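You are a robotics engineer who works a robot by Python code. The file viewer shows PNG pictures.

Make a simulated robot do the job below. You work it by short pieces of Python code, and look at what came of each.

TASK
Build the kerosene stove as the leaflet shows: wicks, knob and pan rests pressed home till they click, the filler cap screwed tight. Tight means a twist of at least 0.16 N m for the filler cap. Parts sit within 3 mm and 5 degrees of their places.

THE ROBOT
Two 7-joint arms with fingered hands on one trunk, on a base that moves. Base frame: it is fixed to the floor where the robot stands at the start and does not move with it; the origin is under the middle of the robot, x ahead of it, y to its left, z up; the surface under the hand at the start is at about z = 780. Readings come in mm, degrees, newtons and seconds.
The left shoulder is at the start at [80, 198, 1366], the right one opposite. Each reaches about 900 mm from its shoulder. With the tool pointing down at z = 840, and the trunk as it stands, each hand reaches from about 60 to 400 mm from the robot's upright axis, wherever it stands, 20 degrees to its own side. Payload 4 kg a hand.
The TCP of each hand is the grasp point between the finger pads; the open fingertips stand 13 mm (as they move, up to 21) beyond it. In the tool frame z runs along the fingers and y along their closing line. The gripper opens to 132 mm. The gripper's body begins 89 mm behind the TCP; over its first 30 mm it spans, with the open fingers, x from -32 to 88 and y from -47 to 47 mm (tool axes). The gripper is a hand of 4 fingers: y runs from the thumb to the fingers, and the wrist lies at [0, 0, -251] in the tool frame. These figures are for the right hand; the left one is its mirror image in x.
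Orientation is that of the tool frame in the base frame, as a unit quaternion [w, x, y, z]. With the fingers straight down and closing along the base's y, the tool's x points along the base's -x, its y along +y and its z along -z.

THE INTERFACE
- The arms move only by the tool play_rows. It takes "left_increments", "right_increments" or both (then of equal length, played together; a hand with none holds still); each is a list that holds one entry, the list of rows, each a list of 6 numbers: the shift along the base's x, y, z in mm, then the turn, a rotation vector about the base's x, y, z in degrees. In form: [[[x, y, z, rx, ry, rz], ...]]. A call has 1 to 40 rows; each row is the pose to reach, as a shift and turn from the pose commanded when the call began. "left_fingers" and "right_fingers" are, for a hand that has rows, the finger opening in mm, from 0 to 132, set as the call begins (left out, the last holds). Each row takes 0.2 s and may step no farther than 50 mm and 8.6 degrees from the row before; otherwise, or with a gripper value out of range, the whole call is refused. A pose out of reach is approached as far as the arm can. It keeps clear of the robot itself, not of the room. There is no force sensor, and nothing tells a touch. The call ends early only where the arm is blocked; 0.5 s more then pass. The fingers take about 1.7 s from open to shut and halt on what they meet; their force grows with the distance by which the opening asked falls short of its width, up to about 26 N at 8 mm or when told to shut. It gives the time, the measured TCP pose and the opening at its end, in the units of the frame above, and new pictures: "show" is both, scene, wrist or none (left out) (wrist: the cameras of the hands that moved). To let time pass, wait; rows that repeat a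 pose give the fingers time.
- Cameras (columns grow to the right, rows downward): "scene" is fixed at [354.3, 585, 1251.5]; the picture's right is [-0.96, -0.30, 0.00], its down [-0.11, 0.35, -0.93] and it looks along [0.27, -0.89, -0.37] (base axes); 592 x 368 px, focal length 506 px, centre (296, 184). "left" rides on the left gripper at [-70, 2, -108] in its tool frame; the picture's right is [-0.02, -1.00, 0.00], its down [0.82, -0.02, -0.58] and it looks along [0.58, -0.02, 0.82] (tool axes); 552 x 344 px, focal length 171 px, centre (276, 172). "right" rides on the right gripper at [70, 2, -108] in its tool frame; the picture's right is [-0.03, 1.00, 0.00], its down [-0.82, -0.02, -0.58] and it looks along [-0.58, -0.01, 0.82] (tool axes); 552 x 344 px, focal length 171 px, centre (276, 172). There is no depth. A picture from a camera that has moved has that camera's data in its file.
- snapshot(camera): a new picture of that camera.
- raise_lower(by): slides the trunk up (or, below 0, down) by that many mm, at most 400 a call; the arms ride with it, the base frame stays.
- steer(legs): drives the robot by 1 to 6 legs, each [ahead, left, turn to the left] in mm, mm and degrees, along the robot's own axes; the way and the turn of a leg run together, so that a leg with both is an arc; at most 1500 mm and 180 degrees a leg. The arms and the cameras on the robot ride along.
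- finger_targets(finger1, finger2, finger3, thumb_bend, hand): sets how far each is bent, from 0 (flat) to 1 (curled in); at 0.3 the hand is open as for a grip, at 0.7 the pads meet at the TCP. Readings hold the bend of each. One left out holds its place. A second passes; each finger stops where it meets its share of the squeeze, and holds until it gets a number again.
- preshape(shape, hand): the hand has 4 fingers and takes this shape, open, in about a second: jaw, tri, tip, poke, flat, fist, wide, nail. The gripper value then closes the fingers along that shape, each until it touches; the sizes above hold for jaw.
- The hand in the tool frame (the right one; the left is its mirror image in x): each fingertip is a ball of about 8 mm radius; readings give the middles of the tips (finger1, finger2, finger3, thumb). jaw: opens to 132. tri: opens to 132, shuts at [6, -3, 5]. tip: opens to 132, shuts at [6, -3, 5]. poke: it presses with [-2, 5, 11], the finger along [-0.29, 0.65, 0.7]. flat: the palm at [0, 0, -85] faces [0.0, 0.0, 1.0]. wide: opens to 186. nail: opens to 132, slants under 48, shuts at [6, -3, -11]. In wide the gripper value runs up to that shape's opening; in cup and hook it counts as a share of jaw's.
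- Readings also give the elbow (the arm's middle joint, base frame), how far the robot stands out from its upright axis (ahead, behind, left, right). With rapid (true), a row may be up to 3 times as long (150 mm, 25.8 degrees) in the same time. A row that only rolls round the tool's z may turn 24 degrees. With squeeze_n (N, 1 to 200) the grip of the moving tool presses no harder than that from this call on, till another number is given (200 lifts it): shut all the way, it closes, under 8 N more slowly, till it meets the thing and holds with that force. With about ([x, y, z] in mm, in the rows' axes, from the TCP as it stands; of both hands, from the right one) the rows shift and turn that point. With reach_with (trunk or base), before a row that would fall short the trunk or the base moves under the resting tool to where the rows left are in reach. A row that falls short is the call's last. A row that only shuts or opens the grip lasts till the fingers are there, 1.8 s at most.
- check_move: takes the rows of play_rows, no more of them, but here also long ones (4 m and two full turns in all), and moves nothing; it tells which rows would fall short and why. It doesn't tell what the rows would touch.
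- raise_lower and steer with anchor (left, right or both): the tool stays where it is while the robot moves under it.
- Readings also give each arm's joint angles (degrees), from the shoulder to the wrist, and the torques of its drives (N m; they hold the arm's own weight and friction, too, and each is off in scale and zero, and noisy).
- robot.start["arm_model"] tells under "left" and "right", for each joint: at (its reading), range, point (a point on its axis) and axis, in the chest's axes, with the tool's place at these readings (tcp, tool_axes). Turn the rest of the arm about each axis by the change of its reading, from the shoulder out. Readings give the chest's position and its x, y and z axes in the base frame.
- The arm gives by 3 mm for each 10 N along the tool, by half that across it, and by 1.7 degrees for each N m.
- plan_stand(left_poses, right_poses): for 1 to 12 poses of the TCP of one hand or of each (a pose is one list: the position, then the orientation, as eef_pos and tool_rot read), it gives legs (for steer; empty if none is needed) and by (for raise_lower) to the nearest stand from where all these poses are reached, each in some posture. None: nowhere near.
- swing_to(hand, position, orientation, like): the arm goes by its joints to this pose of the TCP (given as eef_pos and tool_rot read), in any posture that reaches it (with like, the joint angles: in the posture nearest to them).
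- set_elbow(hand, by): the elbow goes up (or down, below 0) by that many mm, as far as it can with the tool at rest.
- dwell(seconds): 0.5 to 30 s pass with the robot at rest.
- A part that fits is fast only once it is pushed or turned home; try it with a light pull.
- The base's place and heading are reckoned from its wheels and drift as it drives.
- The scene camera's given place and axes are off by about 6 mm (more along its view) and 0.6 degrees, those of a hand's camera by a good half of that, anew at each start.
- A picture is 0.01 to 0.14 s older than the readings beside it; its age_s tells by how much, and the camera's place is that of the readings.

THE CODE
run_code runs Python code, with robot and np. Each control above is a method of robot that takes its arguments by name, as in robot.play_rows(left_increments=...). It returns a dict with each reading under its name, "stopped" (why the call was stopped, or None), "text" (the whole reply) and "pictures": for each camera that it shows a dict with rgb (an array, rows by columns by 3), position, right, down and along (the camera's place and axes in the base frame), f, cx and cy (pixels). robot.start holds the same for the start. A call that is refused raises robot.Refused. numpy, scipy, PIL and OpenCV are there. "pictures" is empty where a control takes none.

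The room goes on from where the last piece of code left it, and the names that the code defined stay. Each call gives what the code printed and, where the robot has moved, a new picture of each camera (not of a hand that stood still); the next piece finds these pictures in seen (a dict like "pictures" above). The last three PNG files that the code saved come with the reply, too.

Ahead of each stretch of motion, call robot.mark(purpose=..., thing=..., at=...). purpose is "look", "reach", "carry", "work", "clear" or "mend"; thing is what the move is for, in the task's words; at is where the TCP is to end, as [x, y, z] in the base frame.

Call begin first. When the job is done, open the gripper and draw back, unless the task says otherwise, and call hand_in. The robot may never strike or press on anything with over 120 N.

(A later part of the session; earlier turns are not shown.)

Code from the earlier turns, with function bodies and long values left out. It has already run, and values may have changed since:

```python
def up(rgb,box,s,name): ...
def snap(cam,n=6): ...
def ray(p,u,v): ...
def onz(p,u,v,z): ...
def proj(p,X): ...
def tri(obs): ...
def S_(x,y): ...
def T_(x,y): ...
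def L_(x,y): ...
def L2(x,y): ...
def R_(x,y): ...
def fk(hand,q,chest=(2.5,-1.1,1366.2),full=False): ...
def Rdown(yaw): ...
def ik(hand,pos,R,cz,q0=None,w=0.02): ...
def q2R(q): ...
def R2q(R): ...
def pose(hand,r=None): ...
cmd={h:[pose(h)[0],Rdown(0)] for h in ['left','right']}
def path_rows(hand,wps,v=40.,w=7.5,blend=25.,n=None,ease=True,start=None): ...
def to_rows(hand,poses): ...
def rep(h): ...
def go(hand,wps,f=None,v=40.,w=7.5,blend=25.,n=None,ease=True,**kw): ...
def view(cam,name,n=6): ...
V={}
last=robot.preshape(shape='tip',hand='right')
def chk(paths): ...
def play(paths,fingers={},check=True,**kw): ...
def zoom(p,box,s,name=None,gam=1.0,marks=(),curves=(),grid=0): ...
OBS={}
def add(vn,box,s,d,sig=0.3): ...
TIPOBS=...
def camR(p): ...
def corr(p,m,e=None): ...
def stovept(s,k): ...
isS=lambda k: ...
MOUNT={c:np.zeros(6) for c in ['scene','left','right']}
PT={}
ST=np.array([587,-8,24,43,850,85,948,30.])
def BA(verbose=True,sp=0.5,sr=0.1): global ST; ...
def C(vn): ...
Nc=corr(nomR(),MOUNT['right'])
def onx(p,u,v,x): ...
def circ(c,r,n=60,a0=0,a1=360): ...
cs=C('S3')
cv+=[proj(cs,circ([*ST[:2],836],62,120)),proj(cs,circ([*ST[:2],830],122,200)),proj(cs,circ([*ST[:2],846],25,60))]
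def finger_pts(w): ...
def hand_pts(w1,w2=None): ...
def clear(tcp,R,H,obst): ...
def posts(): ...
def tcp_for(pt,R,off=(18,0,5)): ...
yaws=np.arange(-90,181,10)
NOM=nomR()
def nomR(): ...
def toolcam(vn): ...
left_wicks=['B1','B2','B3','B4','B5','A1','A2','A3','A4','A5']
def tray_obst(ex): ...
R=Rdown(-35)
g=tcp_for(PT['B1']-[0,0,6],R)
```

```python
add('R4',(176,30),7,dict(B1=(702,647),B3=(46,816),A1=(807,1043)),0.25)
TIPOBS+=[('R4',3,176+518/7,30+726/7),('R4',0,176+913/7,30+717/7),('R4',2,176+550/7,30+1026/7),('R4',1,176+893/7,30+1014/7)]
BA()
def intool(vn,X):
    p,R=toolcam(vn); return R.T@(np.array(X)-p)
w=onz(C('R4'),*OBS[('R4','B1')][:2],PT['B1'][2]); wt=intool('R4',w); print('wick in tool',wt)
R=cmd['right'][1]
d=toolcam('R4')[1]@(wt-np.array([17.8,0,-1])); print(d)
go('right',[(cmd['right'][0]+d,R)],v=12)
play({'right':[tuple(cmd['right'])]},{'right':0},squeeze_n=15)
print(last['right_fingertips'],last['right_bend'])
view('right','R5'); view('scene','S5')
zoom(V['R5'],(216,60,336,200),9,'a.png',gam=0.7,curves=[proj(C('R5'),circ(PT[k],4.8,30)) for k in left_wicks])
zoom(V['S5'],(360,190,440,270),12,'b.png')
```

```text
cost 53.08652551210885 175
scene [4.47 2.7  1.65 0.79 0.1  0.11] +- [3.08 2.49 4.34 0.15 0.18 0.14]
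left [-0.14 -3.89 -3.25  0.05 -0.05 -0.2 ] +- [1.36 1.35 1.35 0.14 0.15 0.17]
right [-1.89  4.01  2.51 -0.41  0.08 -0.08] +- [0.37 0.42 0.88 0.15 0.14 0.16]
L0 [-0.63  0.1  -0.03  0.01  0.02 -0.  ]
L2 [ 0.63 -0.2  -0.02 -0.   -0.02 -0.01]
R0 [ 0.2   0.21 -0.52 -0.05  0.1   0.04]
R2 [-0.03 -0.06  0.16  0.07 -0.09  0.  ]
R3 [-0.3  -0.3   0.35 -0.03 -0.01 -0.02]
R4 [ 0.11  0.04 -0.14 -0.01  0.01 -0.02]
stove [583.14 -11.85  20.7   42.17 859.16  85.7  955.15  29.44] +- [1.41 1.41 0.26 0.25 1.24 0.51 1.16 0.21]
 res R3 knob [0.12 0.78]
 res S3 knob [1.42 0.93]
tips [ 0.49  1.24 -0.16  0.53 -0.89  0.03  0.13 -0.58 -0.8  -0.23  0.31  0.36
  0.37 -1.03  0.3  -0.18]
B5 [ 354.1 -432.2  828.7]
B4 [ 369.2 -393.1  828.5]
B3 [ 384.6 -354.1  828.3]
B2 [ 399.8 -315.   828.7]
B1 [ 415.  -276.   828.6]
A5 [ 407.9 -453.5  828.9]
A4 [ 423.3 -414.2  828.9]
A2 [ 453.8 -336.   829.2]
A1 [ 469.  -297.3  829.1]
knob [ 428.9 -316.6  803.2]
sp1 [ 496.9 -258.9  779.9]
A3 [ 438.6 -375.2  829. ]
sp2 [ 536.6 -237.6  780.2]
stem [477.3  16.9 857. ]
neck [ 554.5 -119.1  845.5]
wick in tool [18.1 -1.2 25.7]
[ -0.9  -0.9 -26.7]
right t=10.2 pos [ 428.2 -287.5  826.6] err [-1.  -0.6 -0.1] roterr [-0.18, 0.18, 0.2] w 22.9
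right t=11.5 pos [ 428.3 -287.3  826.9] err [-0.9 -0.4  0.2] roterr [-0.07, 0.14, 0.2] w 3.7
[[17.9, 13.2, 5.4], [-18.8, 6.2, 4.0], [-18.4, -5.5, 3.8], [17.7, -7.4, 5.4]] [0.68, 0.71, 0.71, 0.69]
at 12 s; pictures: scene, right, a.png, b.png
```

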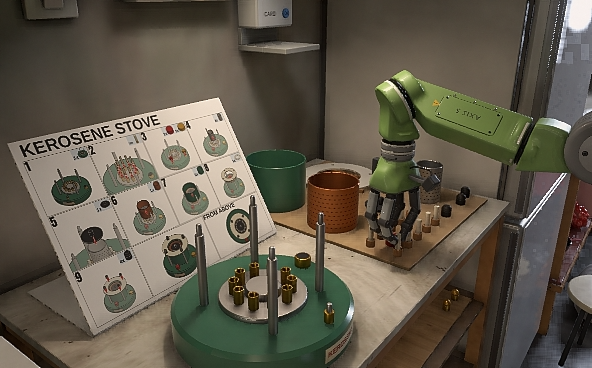

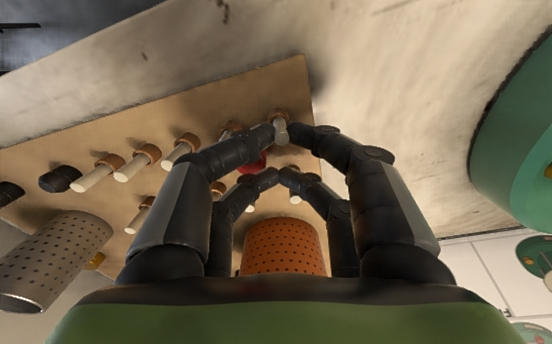

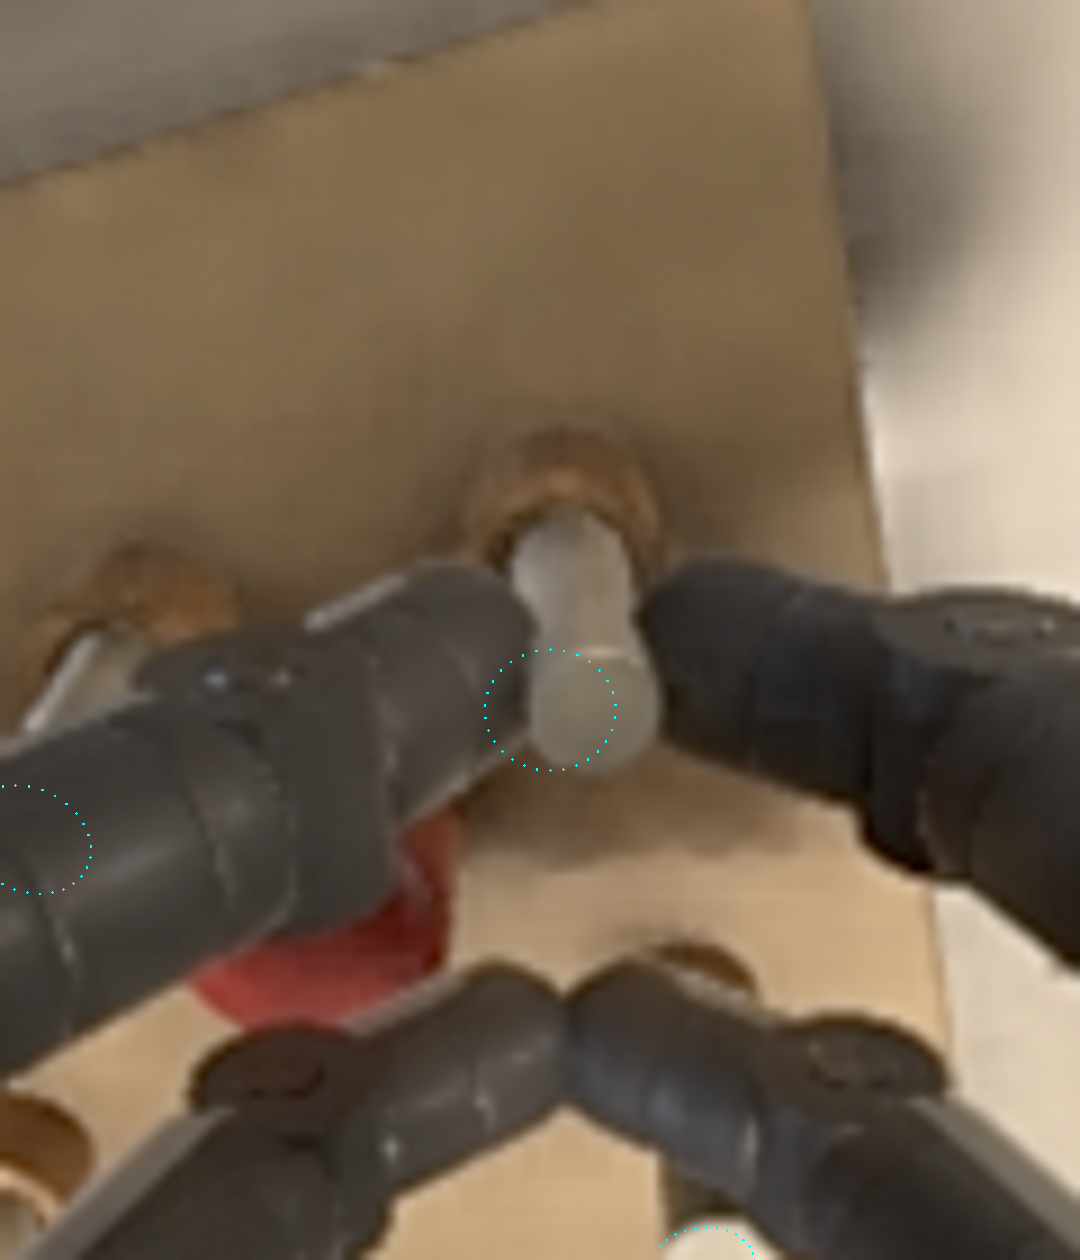

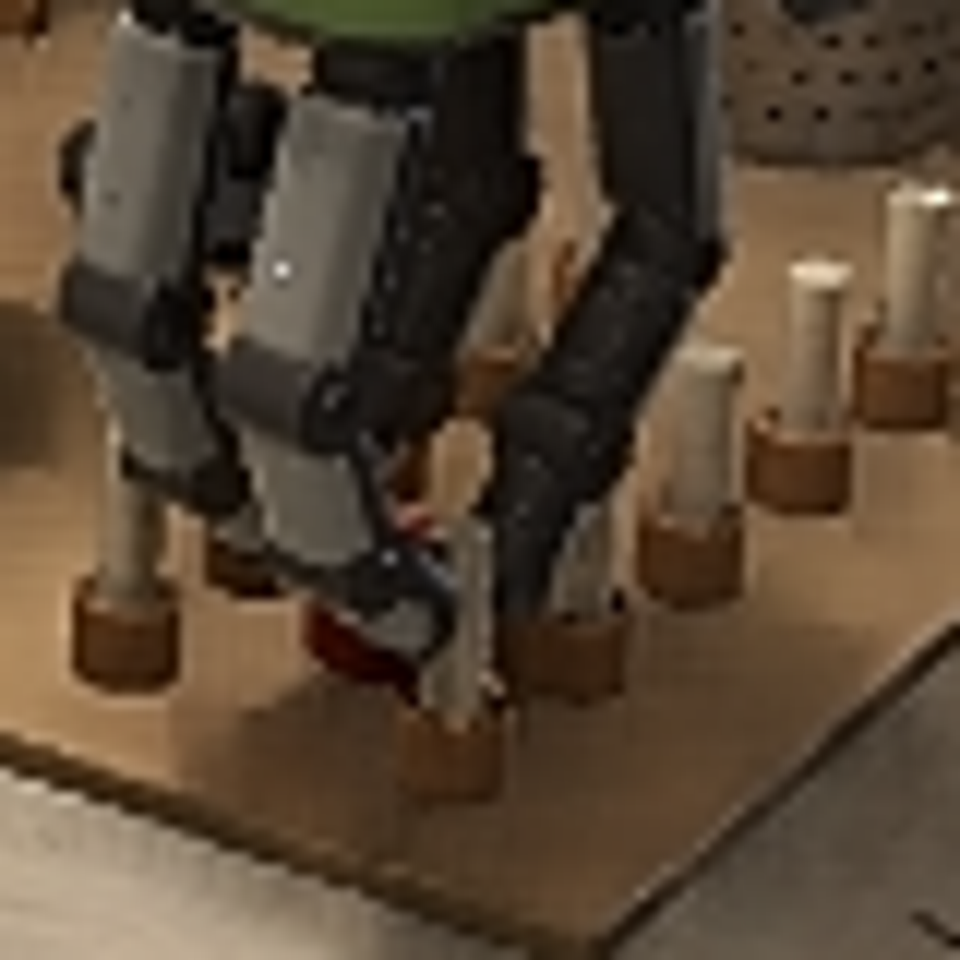

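```python
top=onz(C('R5'),216+595/9,60+711/9,PT['B1'][2]); print(top,intool('R5',top),toolcam('R5')[0])
d=PT['B1']-top; d[2]=0; print(d)
R=cmd['right'][1]; p=cmd['right'][0]+d
robot.mark(purpose='carry',thing='wick',at=(p+[0,0,60]).tolist())
play({'right':[(p-d*0.3,R),(p,R),(p+[0,0,3],R),(p+[0,0,10],R),(p+[0,0,22],R),(p+[0,0,40],R),(p+[0,0,55],R),(p+[0,0,60],R)]})
print(last['right_fingertips'],last['right_bend'])
view('right','R6'); view('scene','S6')
zoom(V['R6'],(236,80,326,170),12,'a.png',gam=0.7)
zoom(V['S6'],(360,160,440,260),12,'b.png')
```

```text
[ 416.9 -273.3  828.6] [16.7  2.6 -2. ] [ 429.1 -284.9  826.6]
[-1.9 -2.7  0. ]
right t=13.6 pos [ 428.6 -289.   886.6] err [ 1.3  0.6 -0.1] roterr [-0.25, -0.04, 0.2] w 3.0
[[17.9, 13.2, 5.4], [-18.4, 5.3, 4.1], [-17.9, -4.7, 3.9], [17.7, -7.4, 5.4]] [0.68, 0.72, 0.72, 0.69]
at 14 s; pictures: scene, right, a.png, b.png
```

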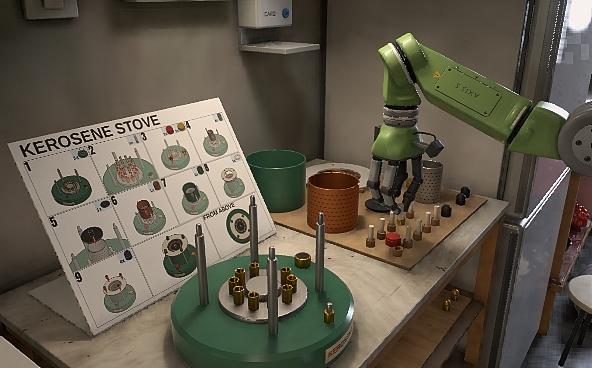

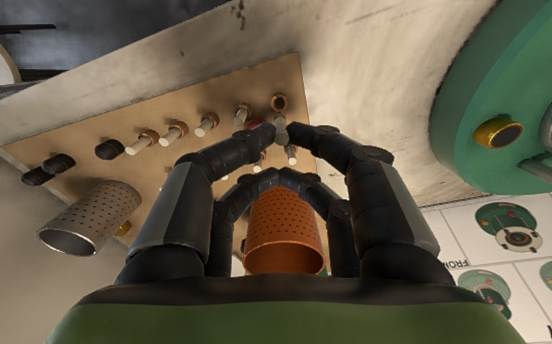

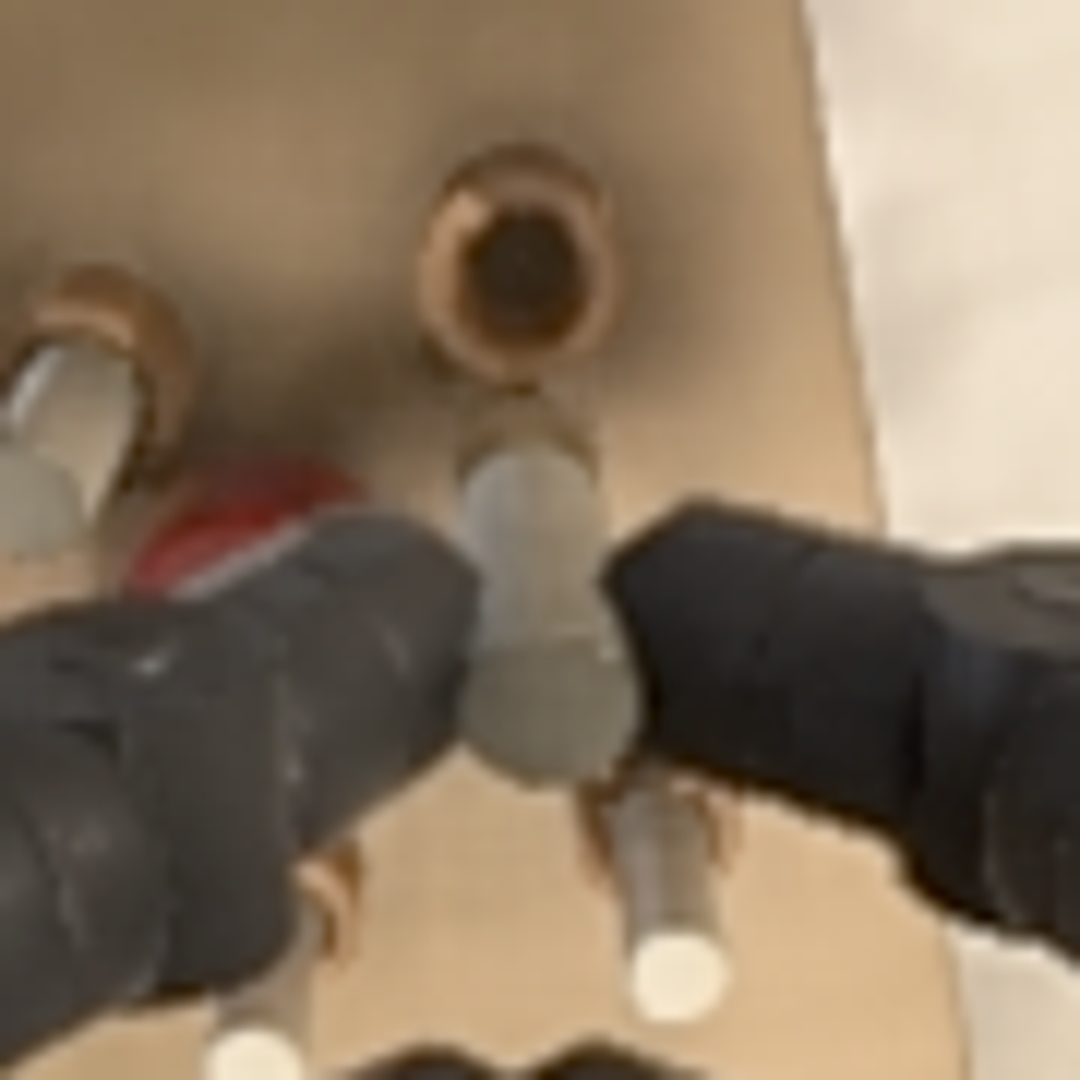

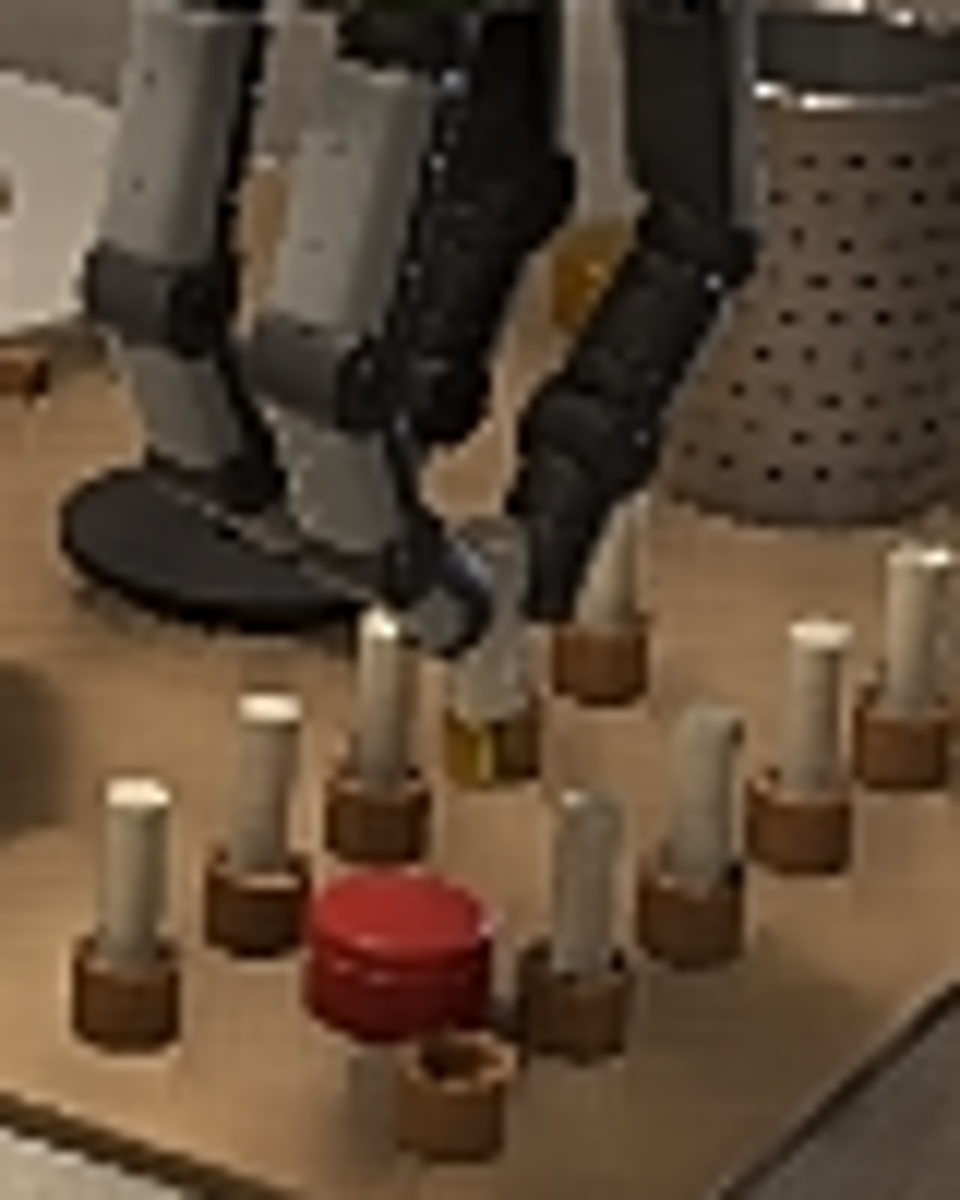

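```python
def cyl_outline(c,top,bot,r,n=24):
    top=np.array(top,float);bot=np.array(bot,float);a=(bot-top)/np.linalg.norm(bot-top)
    s=np.cross(a,top-c['position']); s/=np.linalg.norm(s); t=np.cross(a,s)
    an=np.linspace(0,2*np.pi,n,endpoint=False); ring=r*(np.outer(np.cos(an),s)+np.outer(np.sin(an),t))
    L=np.linspace(0,1,10)[:,None]
    return np.vstack([proj(c,top+ring),proj(c,bot+ring),proj(c,top+(bot-top)*L+r*s),proj(c,top+(bot-top)*L-r*s)])
def NC(): return corr(NOM,MOUNT['right'])
wt=onz(NC(),236+552/12,80+707/12,-2); wb=onz(NC(),236+527/12,80+458/12,43); print(wt,wb)
R=Rdown(-40); t=stovept(ST,'t3')
hov=t+[0,0,25]-R@wb; print(hov)
robot.mark(purpose='carry',thing='wick',at=(hov-[0,0,25]).tolist())
go('right',[([455,-235,955],None),([515,-120,1008],None),([hov[0],hov[1]-12,1008],R),([hov[0],hov[1],985],R),(hov,R)],v=38,blend=20)
view('right','R7'); view('scene','S7')
c=C('R7')
zoom(V['R7'],(176,40,376,220),7,'a.png',gam=0.7,curves=[proj(c,circ(stovept(ST,'t%d'%k),7.3,30)) for k in range(10)]+[(cyl_outline(NC(),wt,wb,4.8),(255,0,0))])
p,Rt=toolcam('R7')
zoom(V['S7'],(225,200,325,320),10,'b.png',curves=[(cyl_outline(C('S7'),p+Rt@wt,p+Rt@wb,4.8),(255,0,0))])
print(p)
```

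```text
[16.7  2.5 -2. ] [15.8  1.9 43. ]
[567.7   9.5 927.2]
right t=17.5 pos [569.4  10.3 928. ] err [1.7 0.8 0.8] roterr [-0.07, 0.15, 0.23] w 3.0
[569.1   9.  929.1]
at 18 s; pictures: scene, right, a.png, b.png
```

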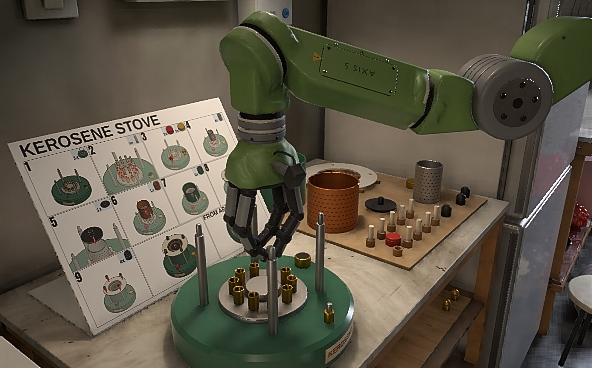

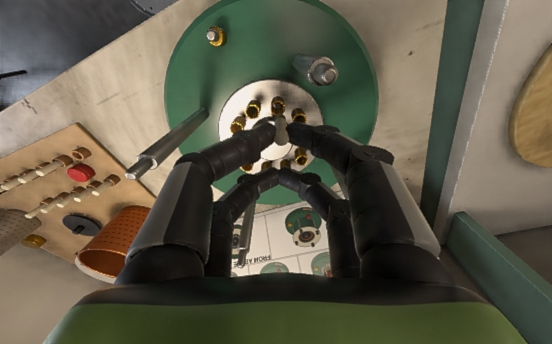

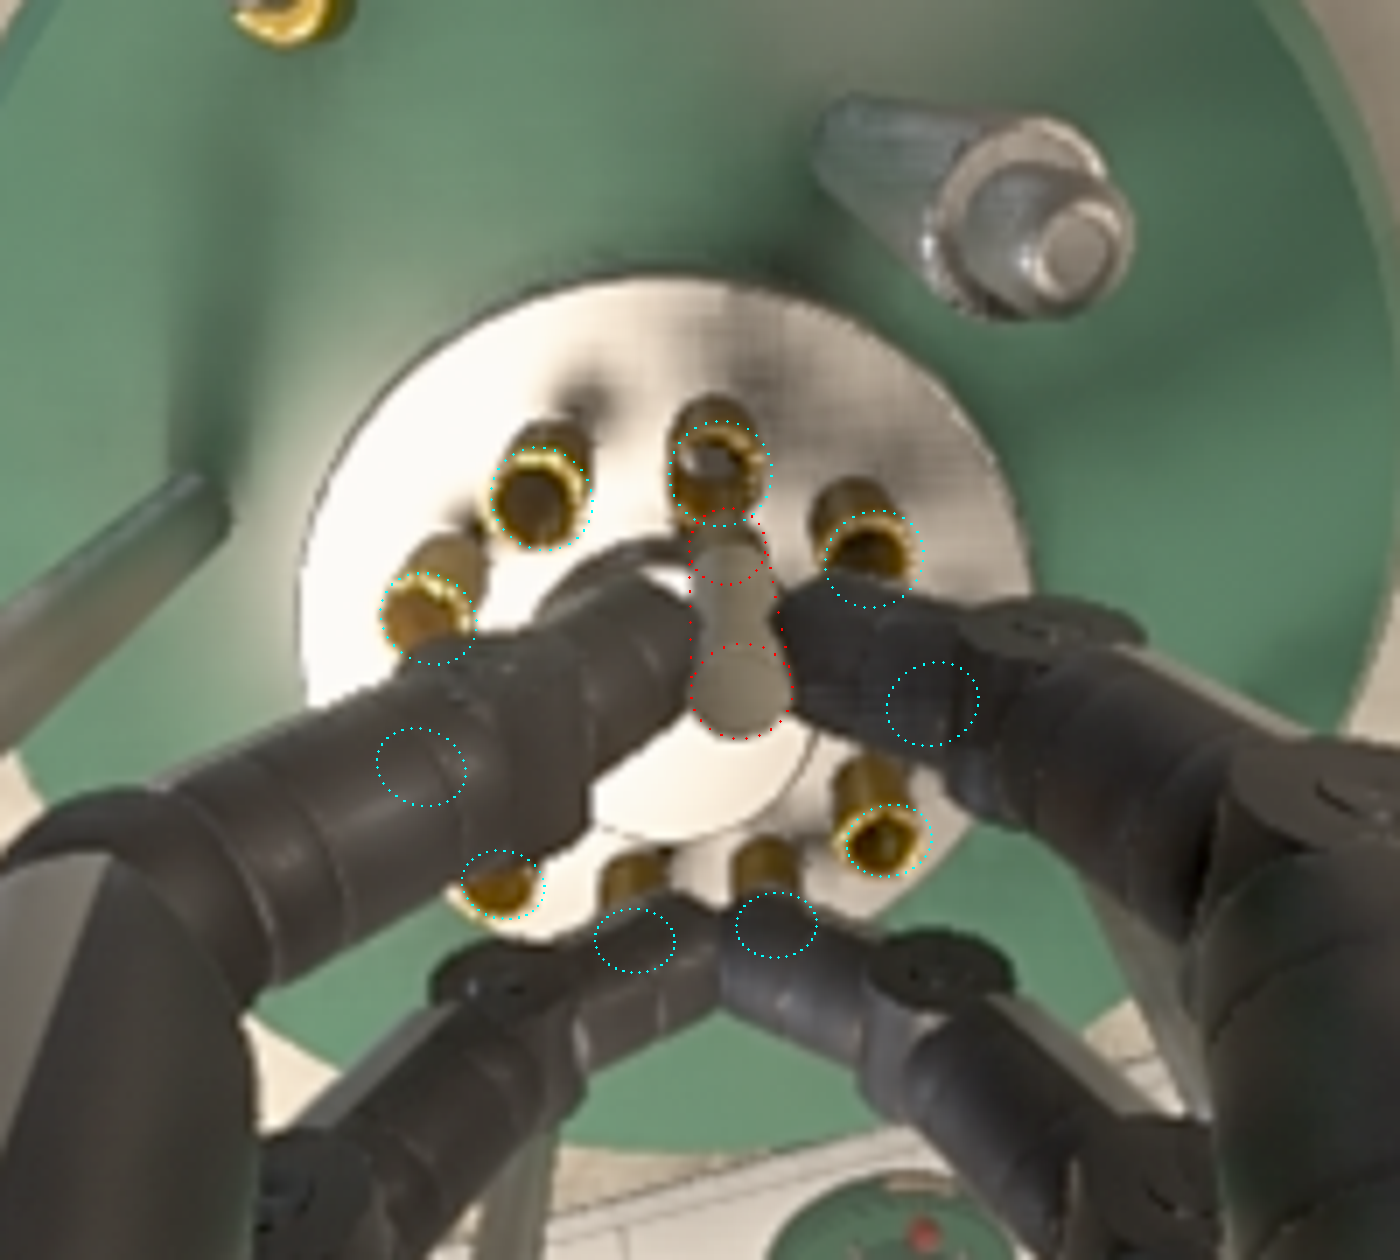

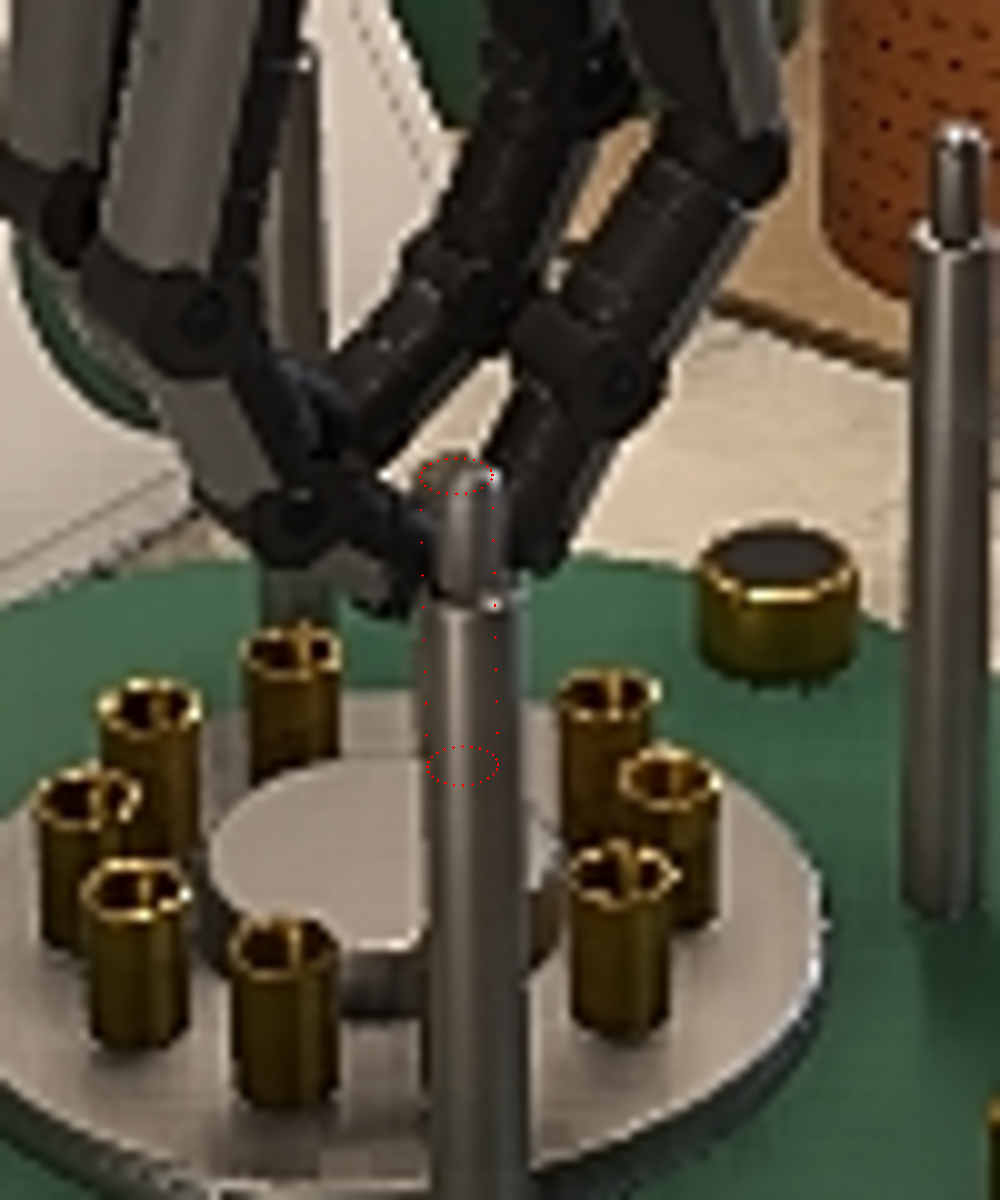

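```python
from scipy.ndimage import map_coordinates, gaussian_filter1d
def edges(p,uv,nrm,rad=2.0,minstr=12):
    ts=np.arange(-rad-1,rad+1.01,0.1); img=p['rgb'].astype(float)
    X=uv[:,None,:]+nrm[:,None,:]*ts[None,:,None]-0.5
    if 'coef' not in p:
        from scipy.ndimage import spline_filter
        p['coef']=[spline_filter(img[...,c],3) for c in range(3)]
    prof=np.stack([map_coordinates(p['coef'][c],[X[...,1],X[...,0]],order=3,prefilter=False,mode='nearest') for c in range(3)],-1)
    g=np.linalg.norm(gaussian_filter1d(prof,4,axis=1,order=1),axis=-1)*10
    g[:,:10]=0; g[:,-10:]=0
    i=g.argmax(1); s=g.max(1); ok=(s>minstr)&(i>10)&(i<len(ts)-11)
    H,W=img.shape[:2]; ok&=(uv[:,0]>3)&(uv[:,0]<W-3)&(uv[:,1]>3)&(uv[:,1]<H-3)
    return ts[i],s,ok
zoom(V['R7'],(222,85,318,175),15,'a.png',gam=0.8)
zoom(V['R7'],(110,10,350,190),6,'b.png',gam=0.8)
```

```text
at 18 s; pictures: a.png, b.png
```

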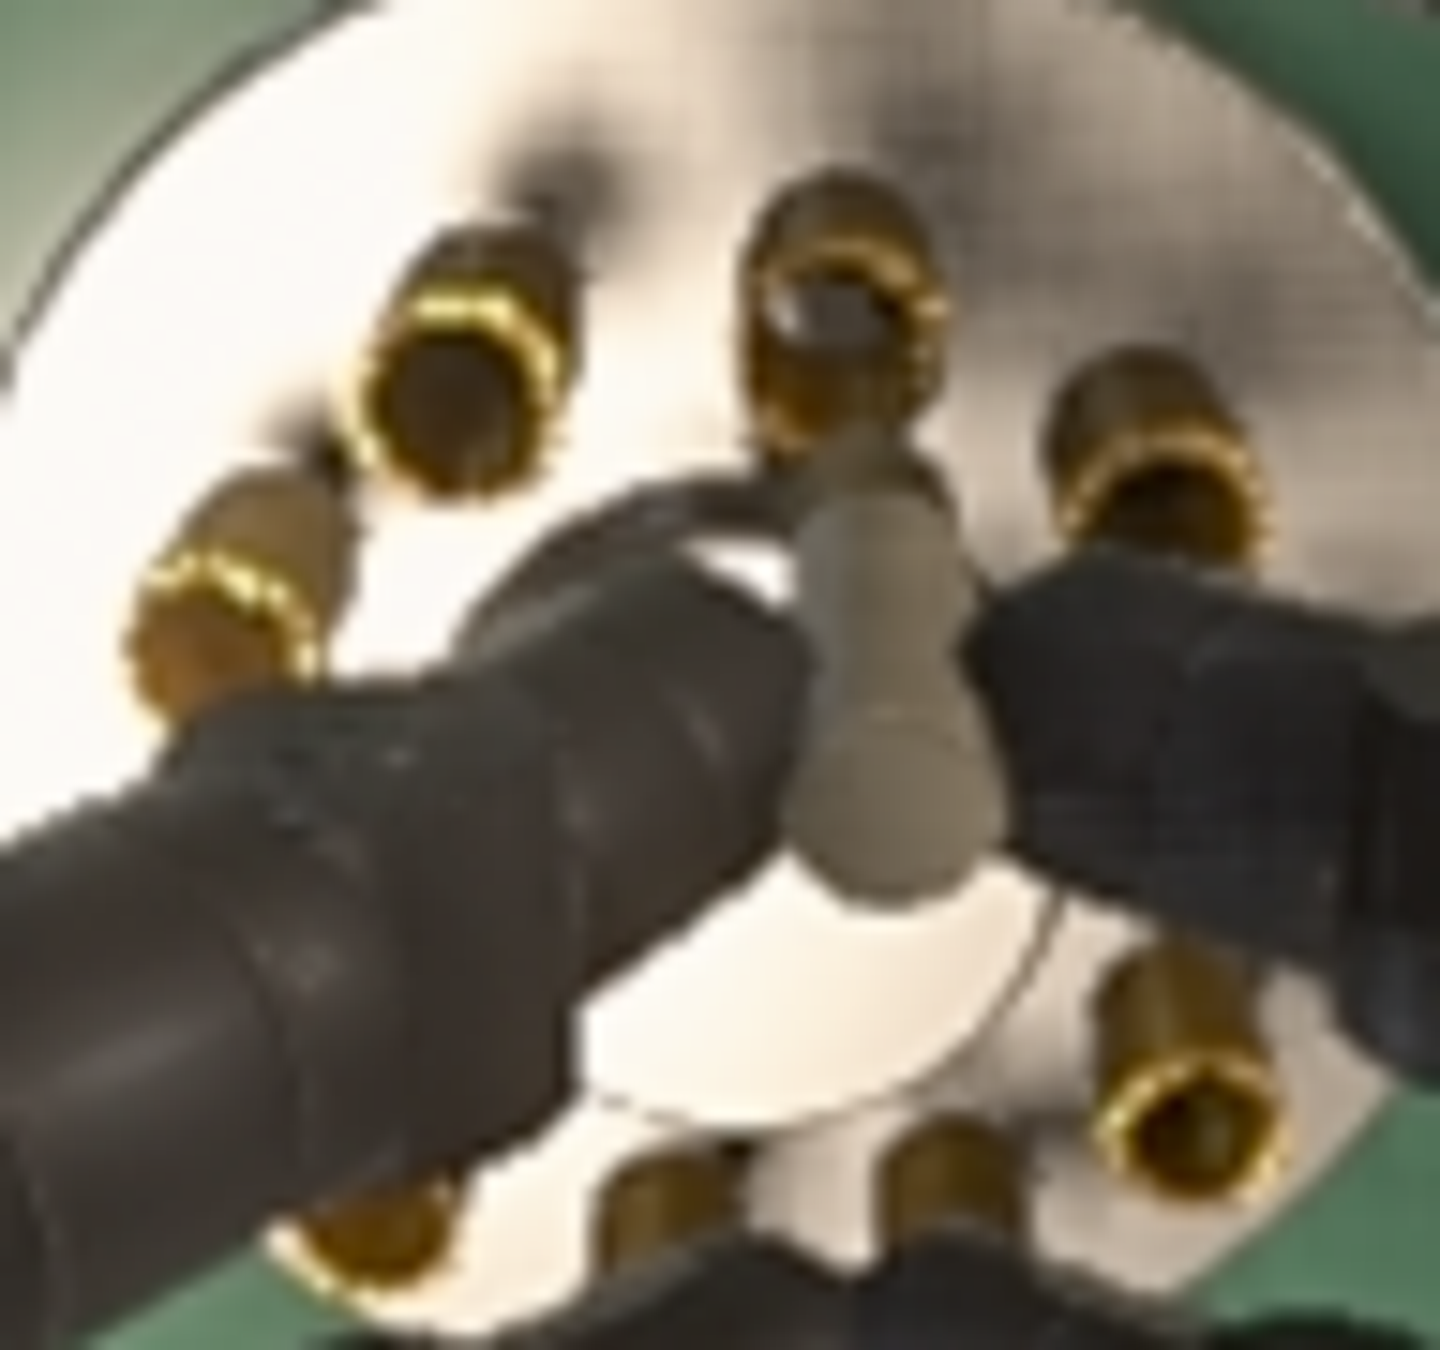

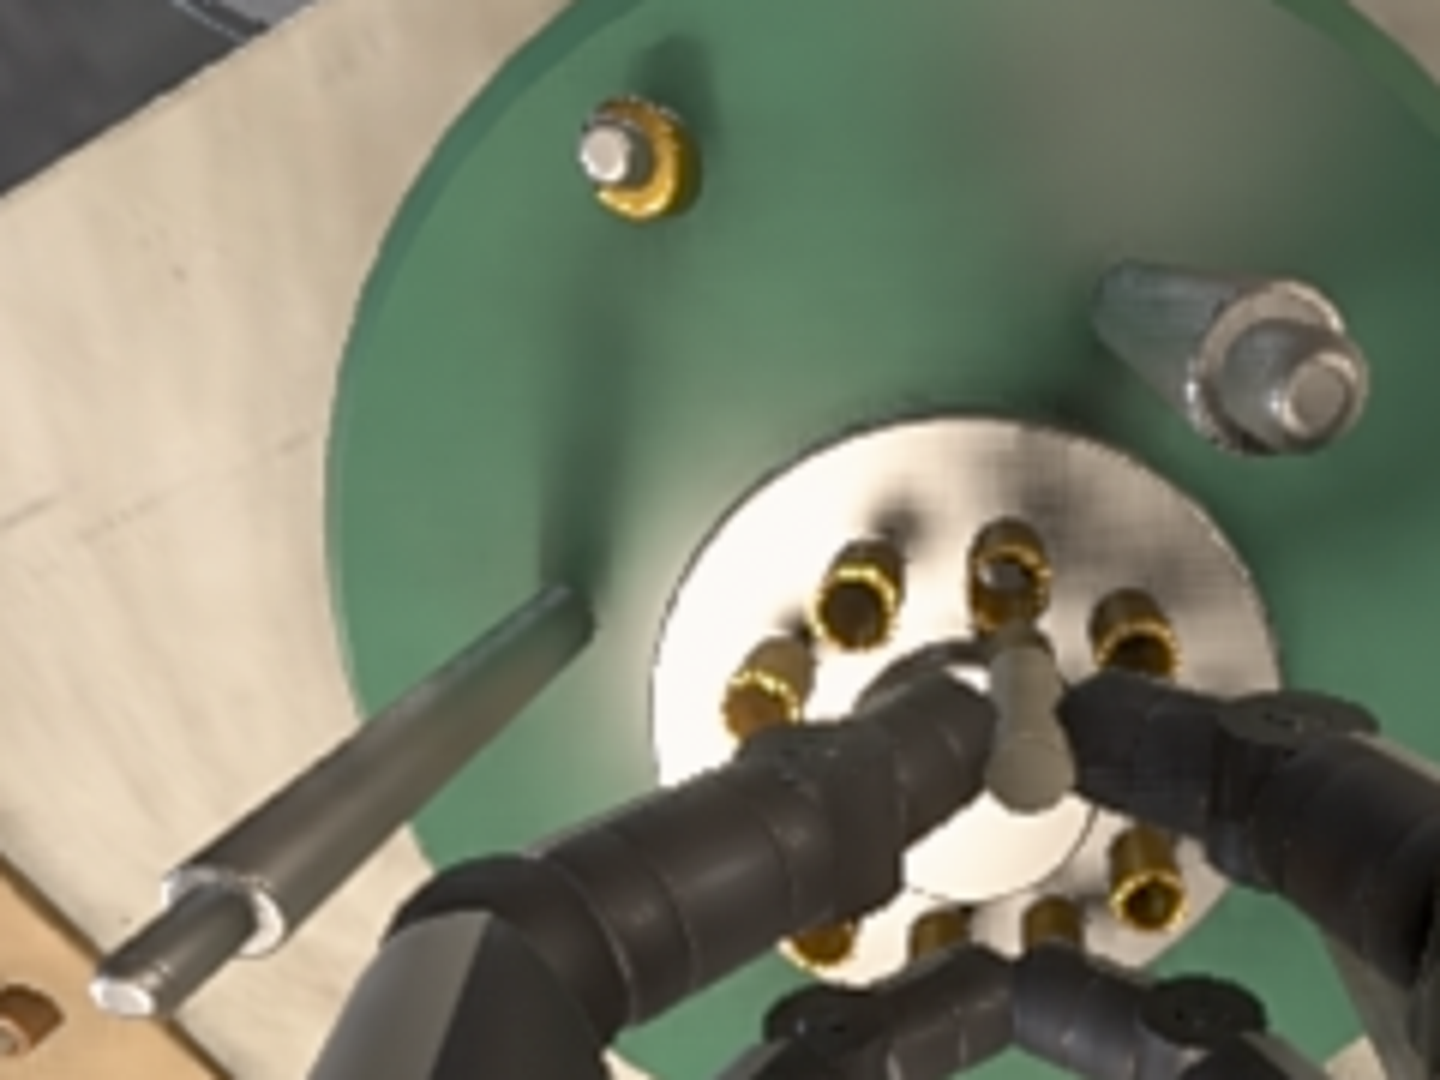

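```python
add('R7',(222,85),15,dict(t4=(452,396),t5=(221,655),t3=(842,343),t2=(1168,528),t0=(1190,1128),t7=(375,1215)),0.25)
add('R7',(110,10),6,dict(pa=(1314,397),pb=(124,995),stem=(603,153)),0.35)
BA()
t=stovept(ST,'t3'); print('tube in tool',intool('R7',t),intool('R7',onz(C('R7'),*OBS[('R7','t3')][:2],t[2])))
wt=onz(NC(),236+552/12,80+707/12,-2); wb=onz(NC(),236+527/12,80+458/12,43); print(wt,wb)
c=C('R7')
zoom(V['R7'],(222,85,318,175),15,'a.png',gam=0.8,curves=[proj(c,circ(stovept(ST,'t%d'%k),r,30)) for k in range(10) for r in (7.3,5.5)]+[(cyl_outline(NC(),wt,wb,4.8),(255,0,0))])
```

```text
cost 60.76039739374676 193
scene [5.46 3.02 5.07 0.8  0.09 0.09] +- [1.8  1.95 2.35 0.13 0.12 0.12]
left [ 0.61 -4.23 -2.23  0.01 -0.   -0.19] +- [0.87 1.03 0.83 0.13 0.12 0.12]
right [-1.64  3.89  2.52 -0.47 -0.03 -0.15] +- [0.31 0.34 0.88 0.11 0.1  0.1 ]
L0 [-0.7   0.13  0.01  0.    0.03 -0.  ]
L2 [ 0.74 -0.23 -0.04 -0.   -0.03 -0.01]
R0 [ 0.3   0.19 -0.52 -0.04  0.14  0.04]
R2 [-0.03 -0.06  0.19  0.08 -0.08  0.  ]
R3 [-0.3  -0.37  0.44 -0.02  0.   -0.02]
R4 [-0.03  0.09 -0.05 -0.01 -0.   -0.02]
R7 [ 0.09  0.07 -0.19 -0.04 -0.03 -0.01]
stove [582.37 -13.01  20.55  41.99 859.09  85.24 954.83  29.5 ] +- [0.65 0.57 0.17 0.15 0.93 0.31 0.89 0.12]
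 res R3 knob [0.12 0.76]
 res S3 knob [1.41 0.93]
tips [ 0.47  1.21 -0.16  0.55 -0.9  -0.02  0.13 -0.56 -0.82 -0.26  0.31  0.37
  0.36 -1.07  0.3  -0.17]
B5 [ 354.1 -432.3  828.9]
B4 [ 369.2 -393.2  828.7]
B3 [ 384.6 -354.2  828.6]
B2 [ 399.7 -315.2  828.9]
B1 [ 414.9 -276.2  828.8]
A5 [ 407.9 -453.5  829.1]
A4 [ 423.3 -414.2  829.1]
A2 [ 453.7 -336.1  829.5]
A1 [ 468.8 -297.5  829.4]
knob [ 428.8 -316.8  803.5]
sp1 [ 496.5 -259.3  780.3]
A3 [ 438.5 -375.2  829.2]
sp2 [ 536.  -238.   780.6]
stem [476.8  15.6 857. ]
neck [ 553.9 -119.8  845.6]
tube in tool [17.1  0.1 70.2] [17.2  0.4 70.2]
[16.7  2.6 -2. ] [15.8  1.8 43. ]
at 18 s; pictures: a.png
```

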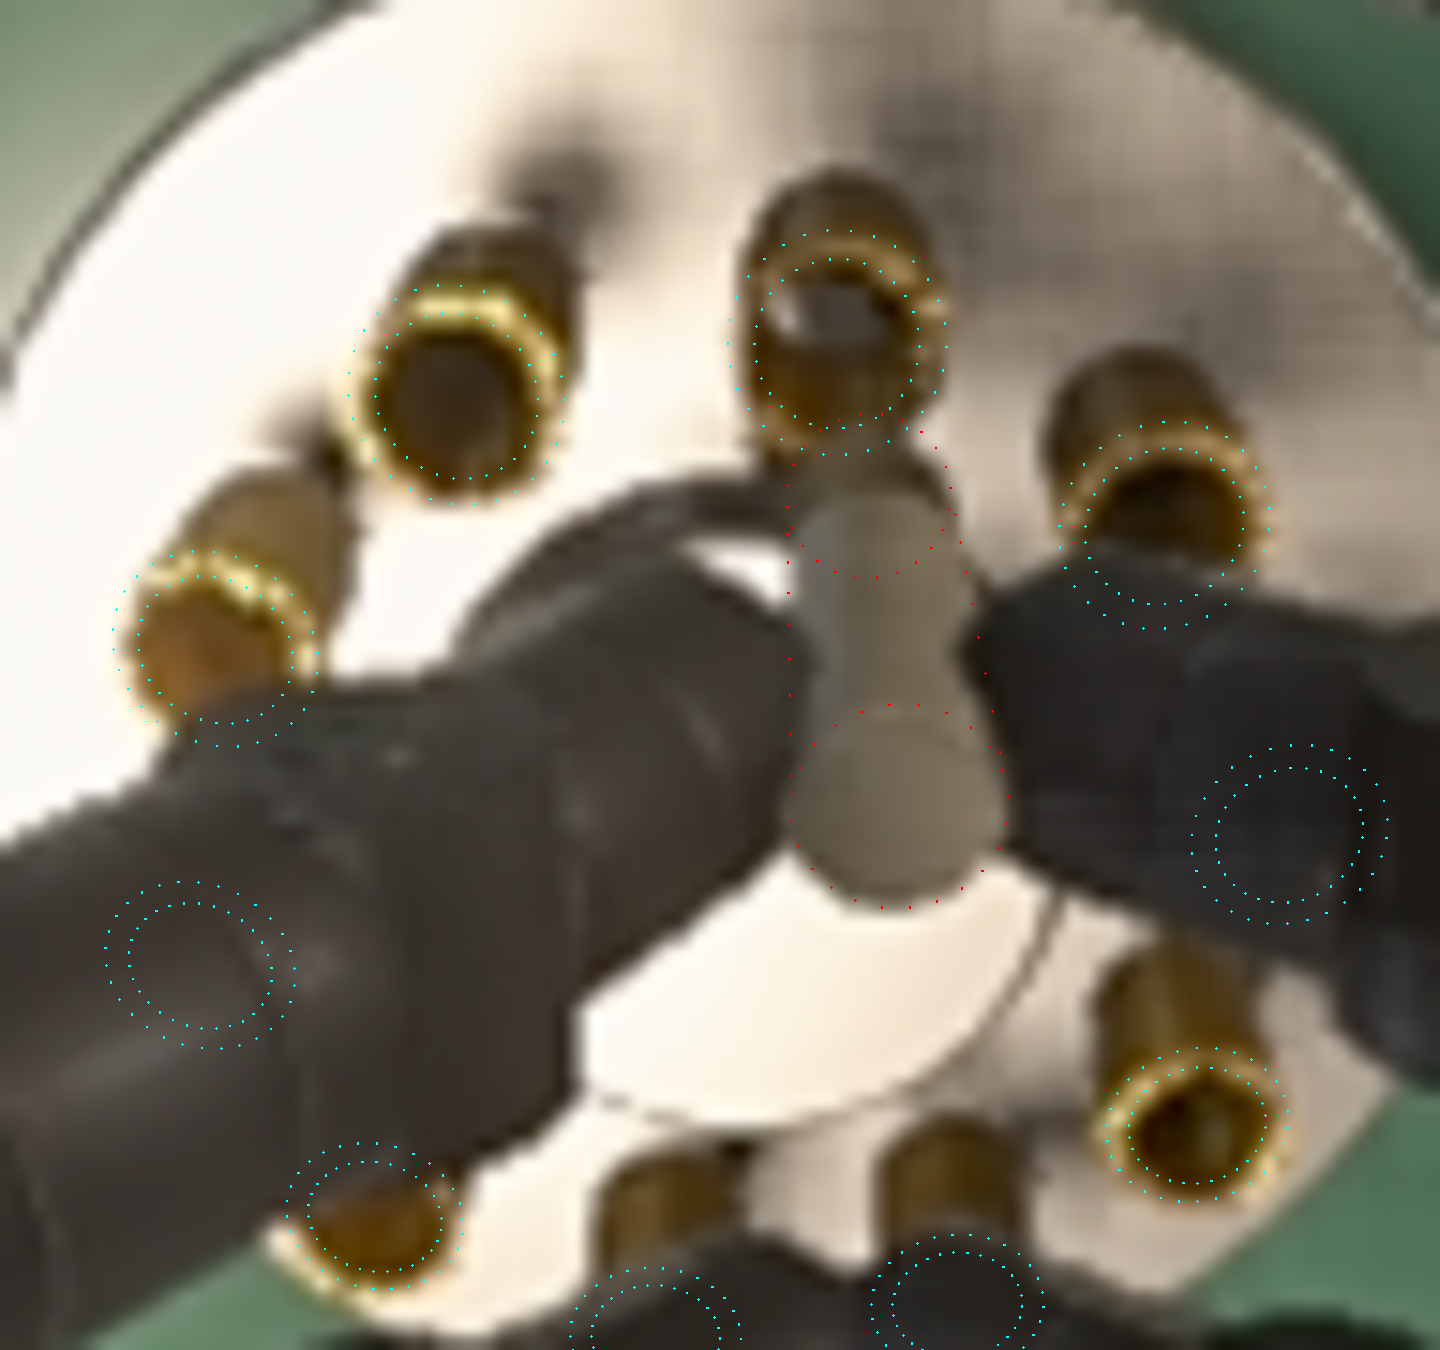

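```python
wb=np.array([16.2,1.9,43])
def delta_to(vn,X,ptool):
    p,R=toolcam(vn); return np.array(X)-(p+R@np.array(ptool))
d=delta_to('R7',t+[0,0,3],wb); print(d)
R=cmd['right'][1]; p0=cmd['right'][0]
go('right',[(p0+d*[1,1,0.4],R),(p0+d,R)],v=10,blend=5)
view('right','R8'); view('scene','S8')
print(delta_to('R8',t,wb))
c=C('R8')
zoom(V['R8'],(222,85,318,175),15,'a.png',gam=0.8,curves=[proj(c,circ(stovept(ST,'t%d'%k),r,30)) for k in range(10) for r in (7.3,5.5)]+[(cyl_outline(NC(),wt,wb,4.8),(255,0,0))])
print(last['right_joint torques'],last['chest position'])
```

```text
[ -1.8  -0.9 -24.2]
right t=18.6 pos [567.    8.7 905.2] err [1.1 0.1 2.2] roterr [-0.18, 0.19, 0.23] w 3.0
[ 0.9 -0.7 -2.4]
[0.0, 11.16, 16.06, 5.5, -0.07, -0.21, 0.04] [3.1, 2.2, 1367.8]
at 19 s; pictures: scene, right, a.png
```

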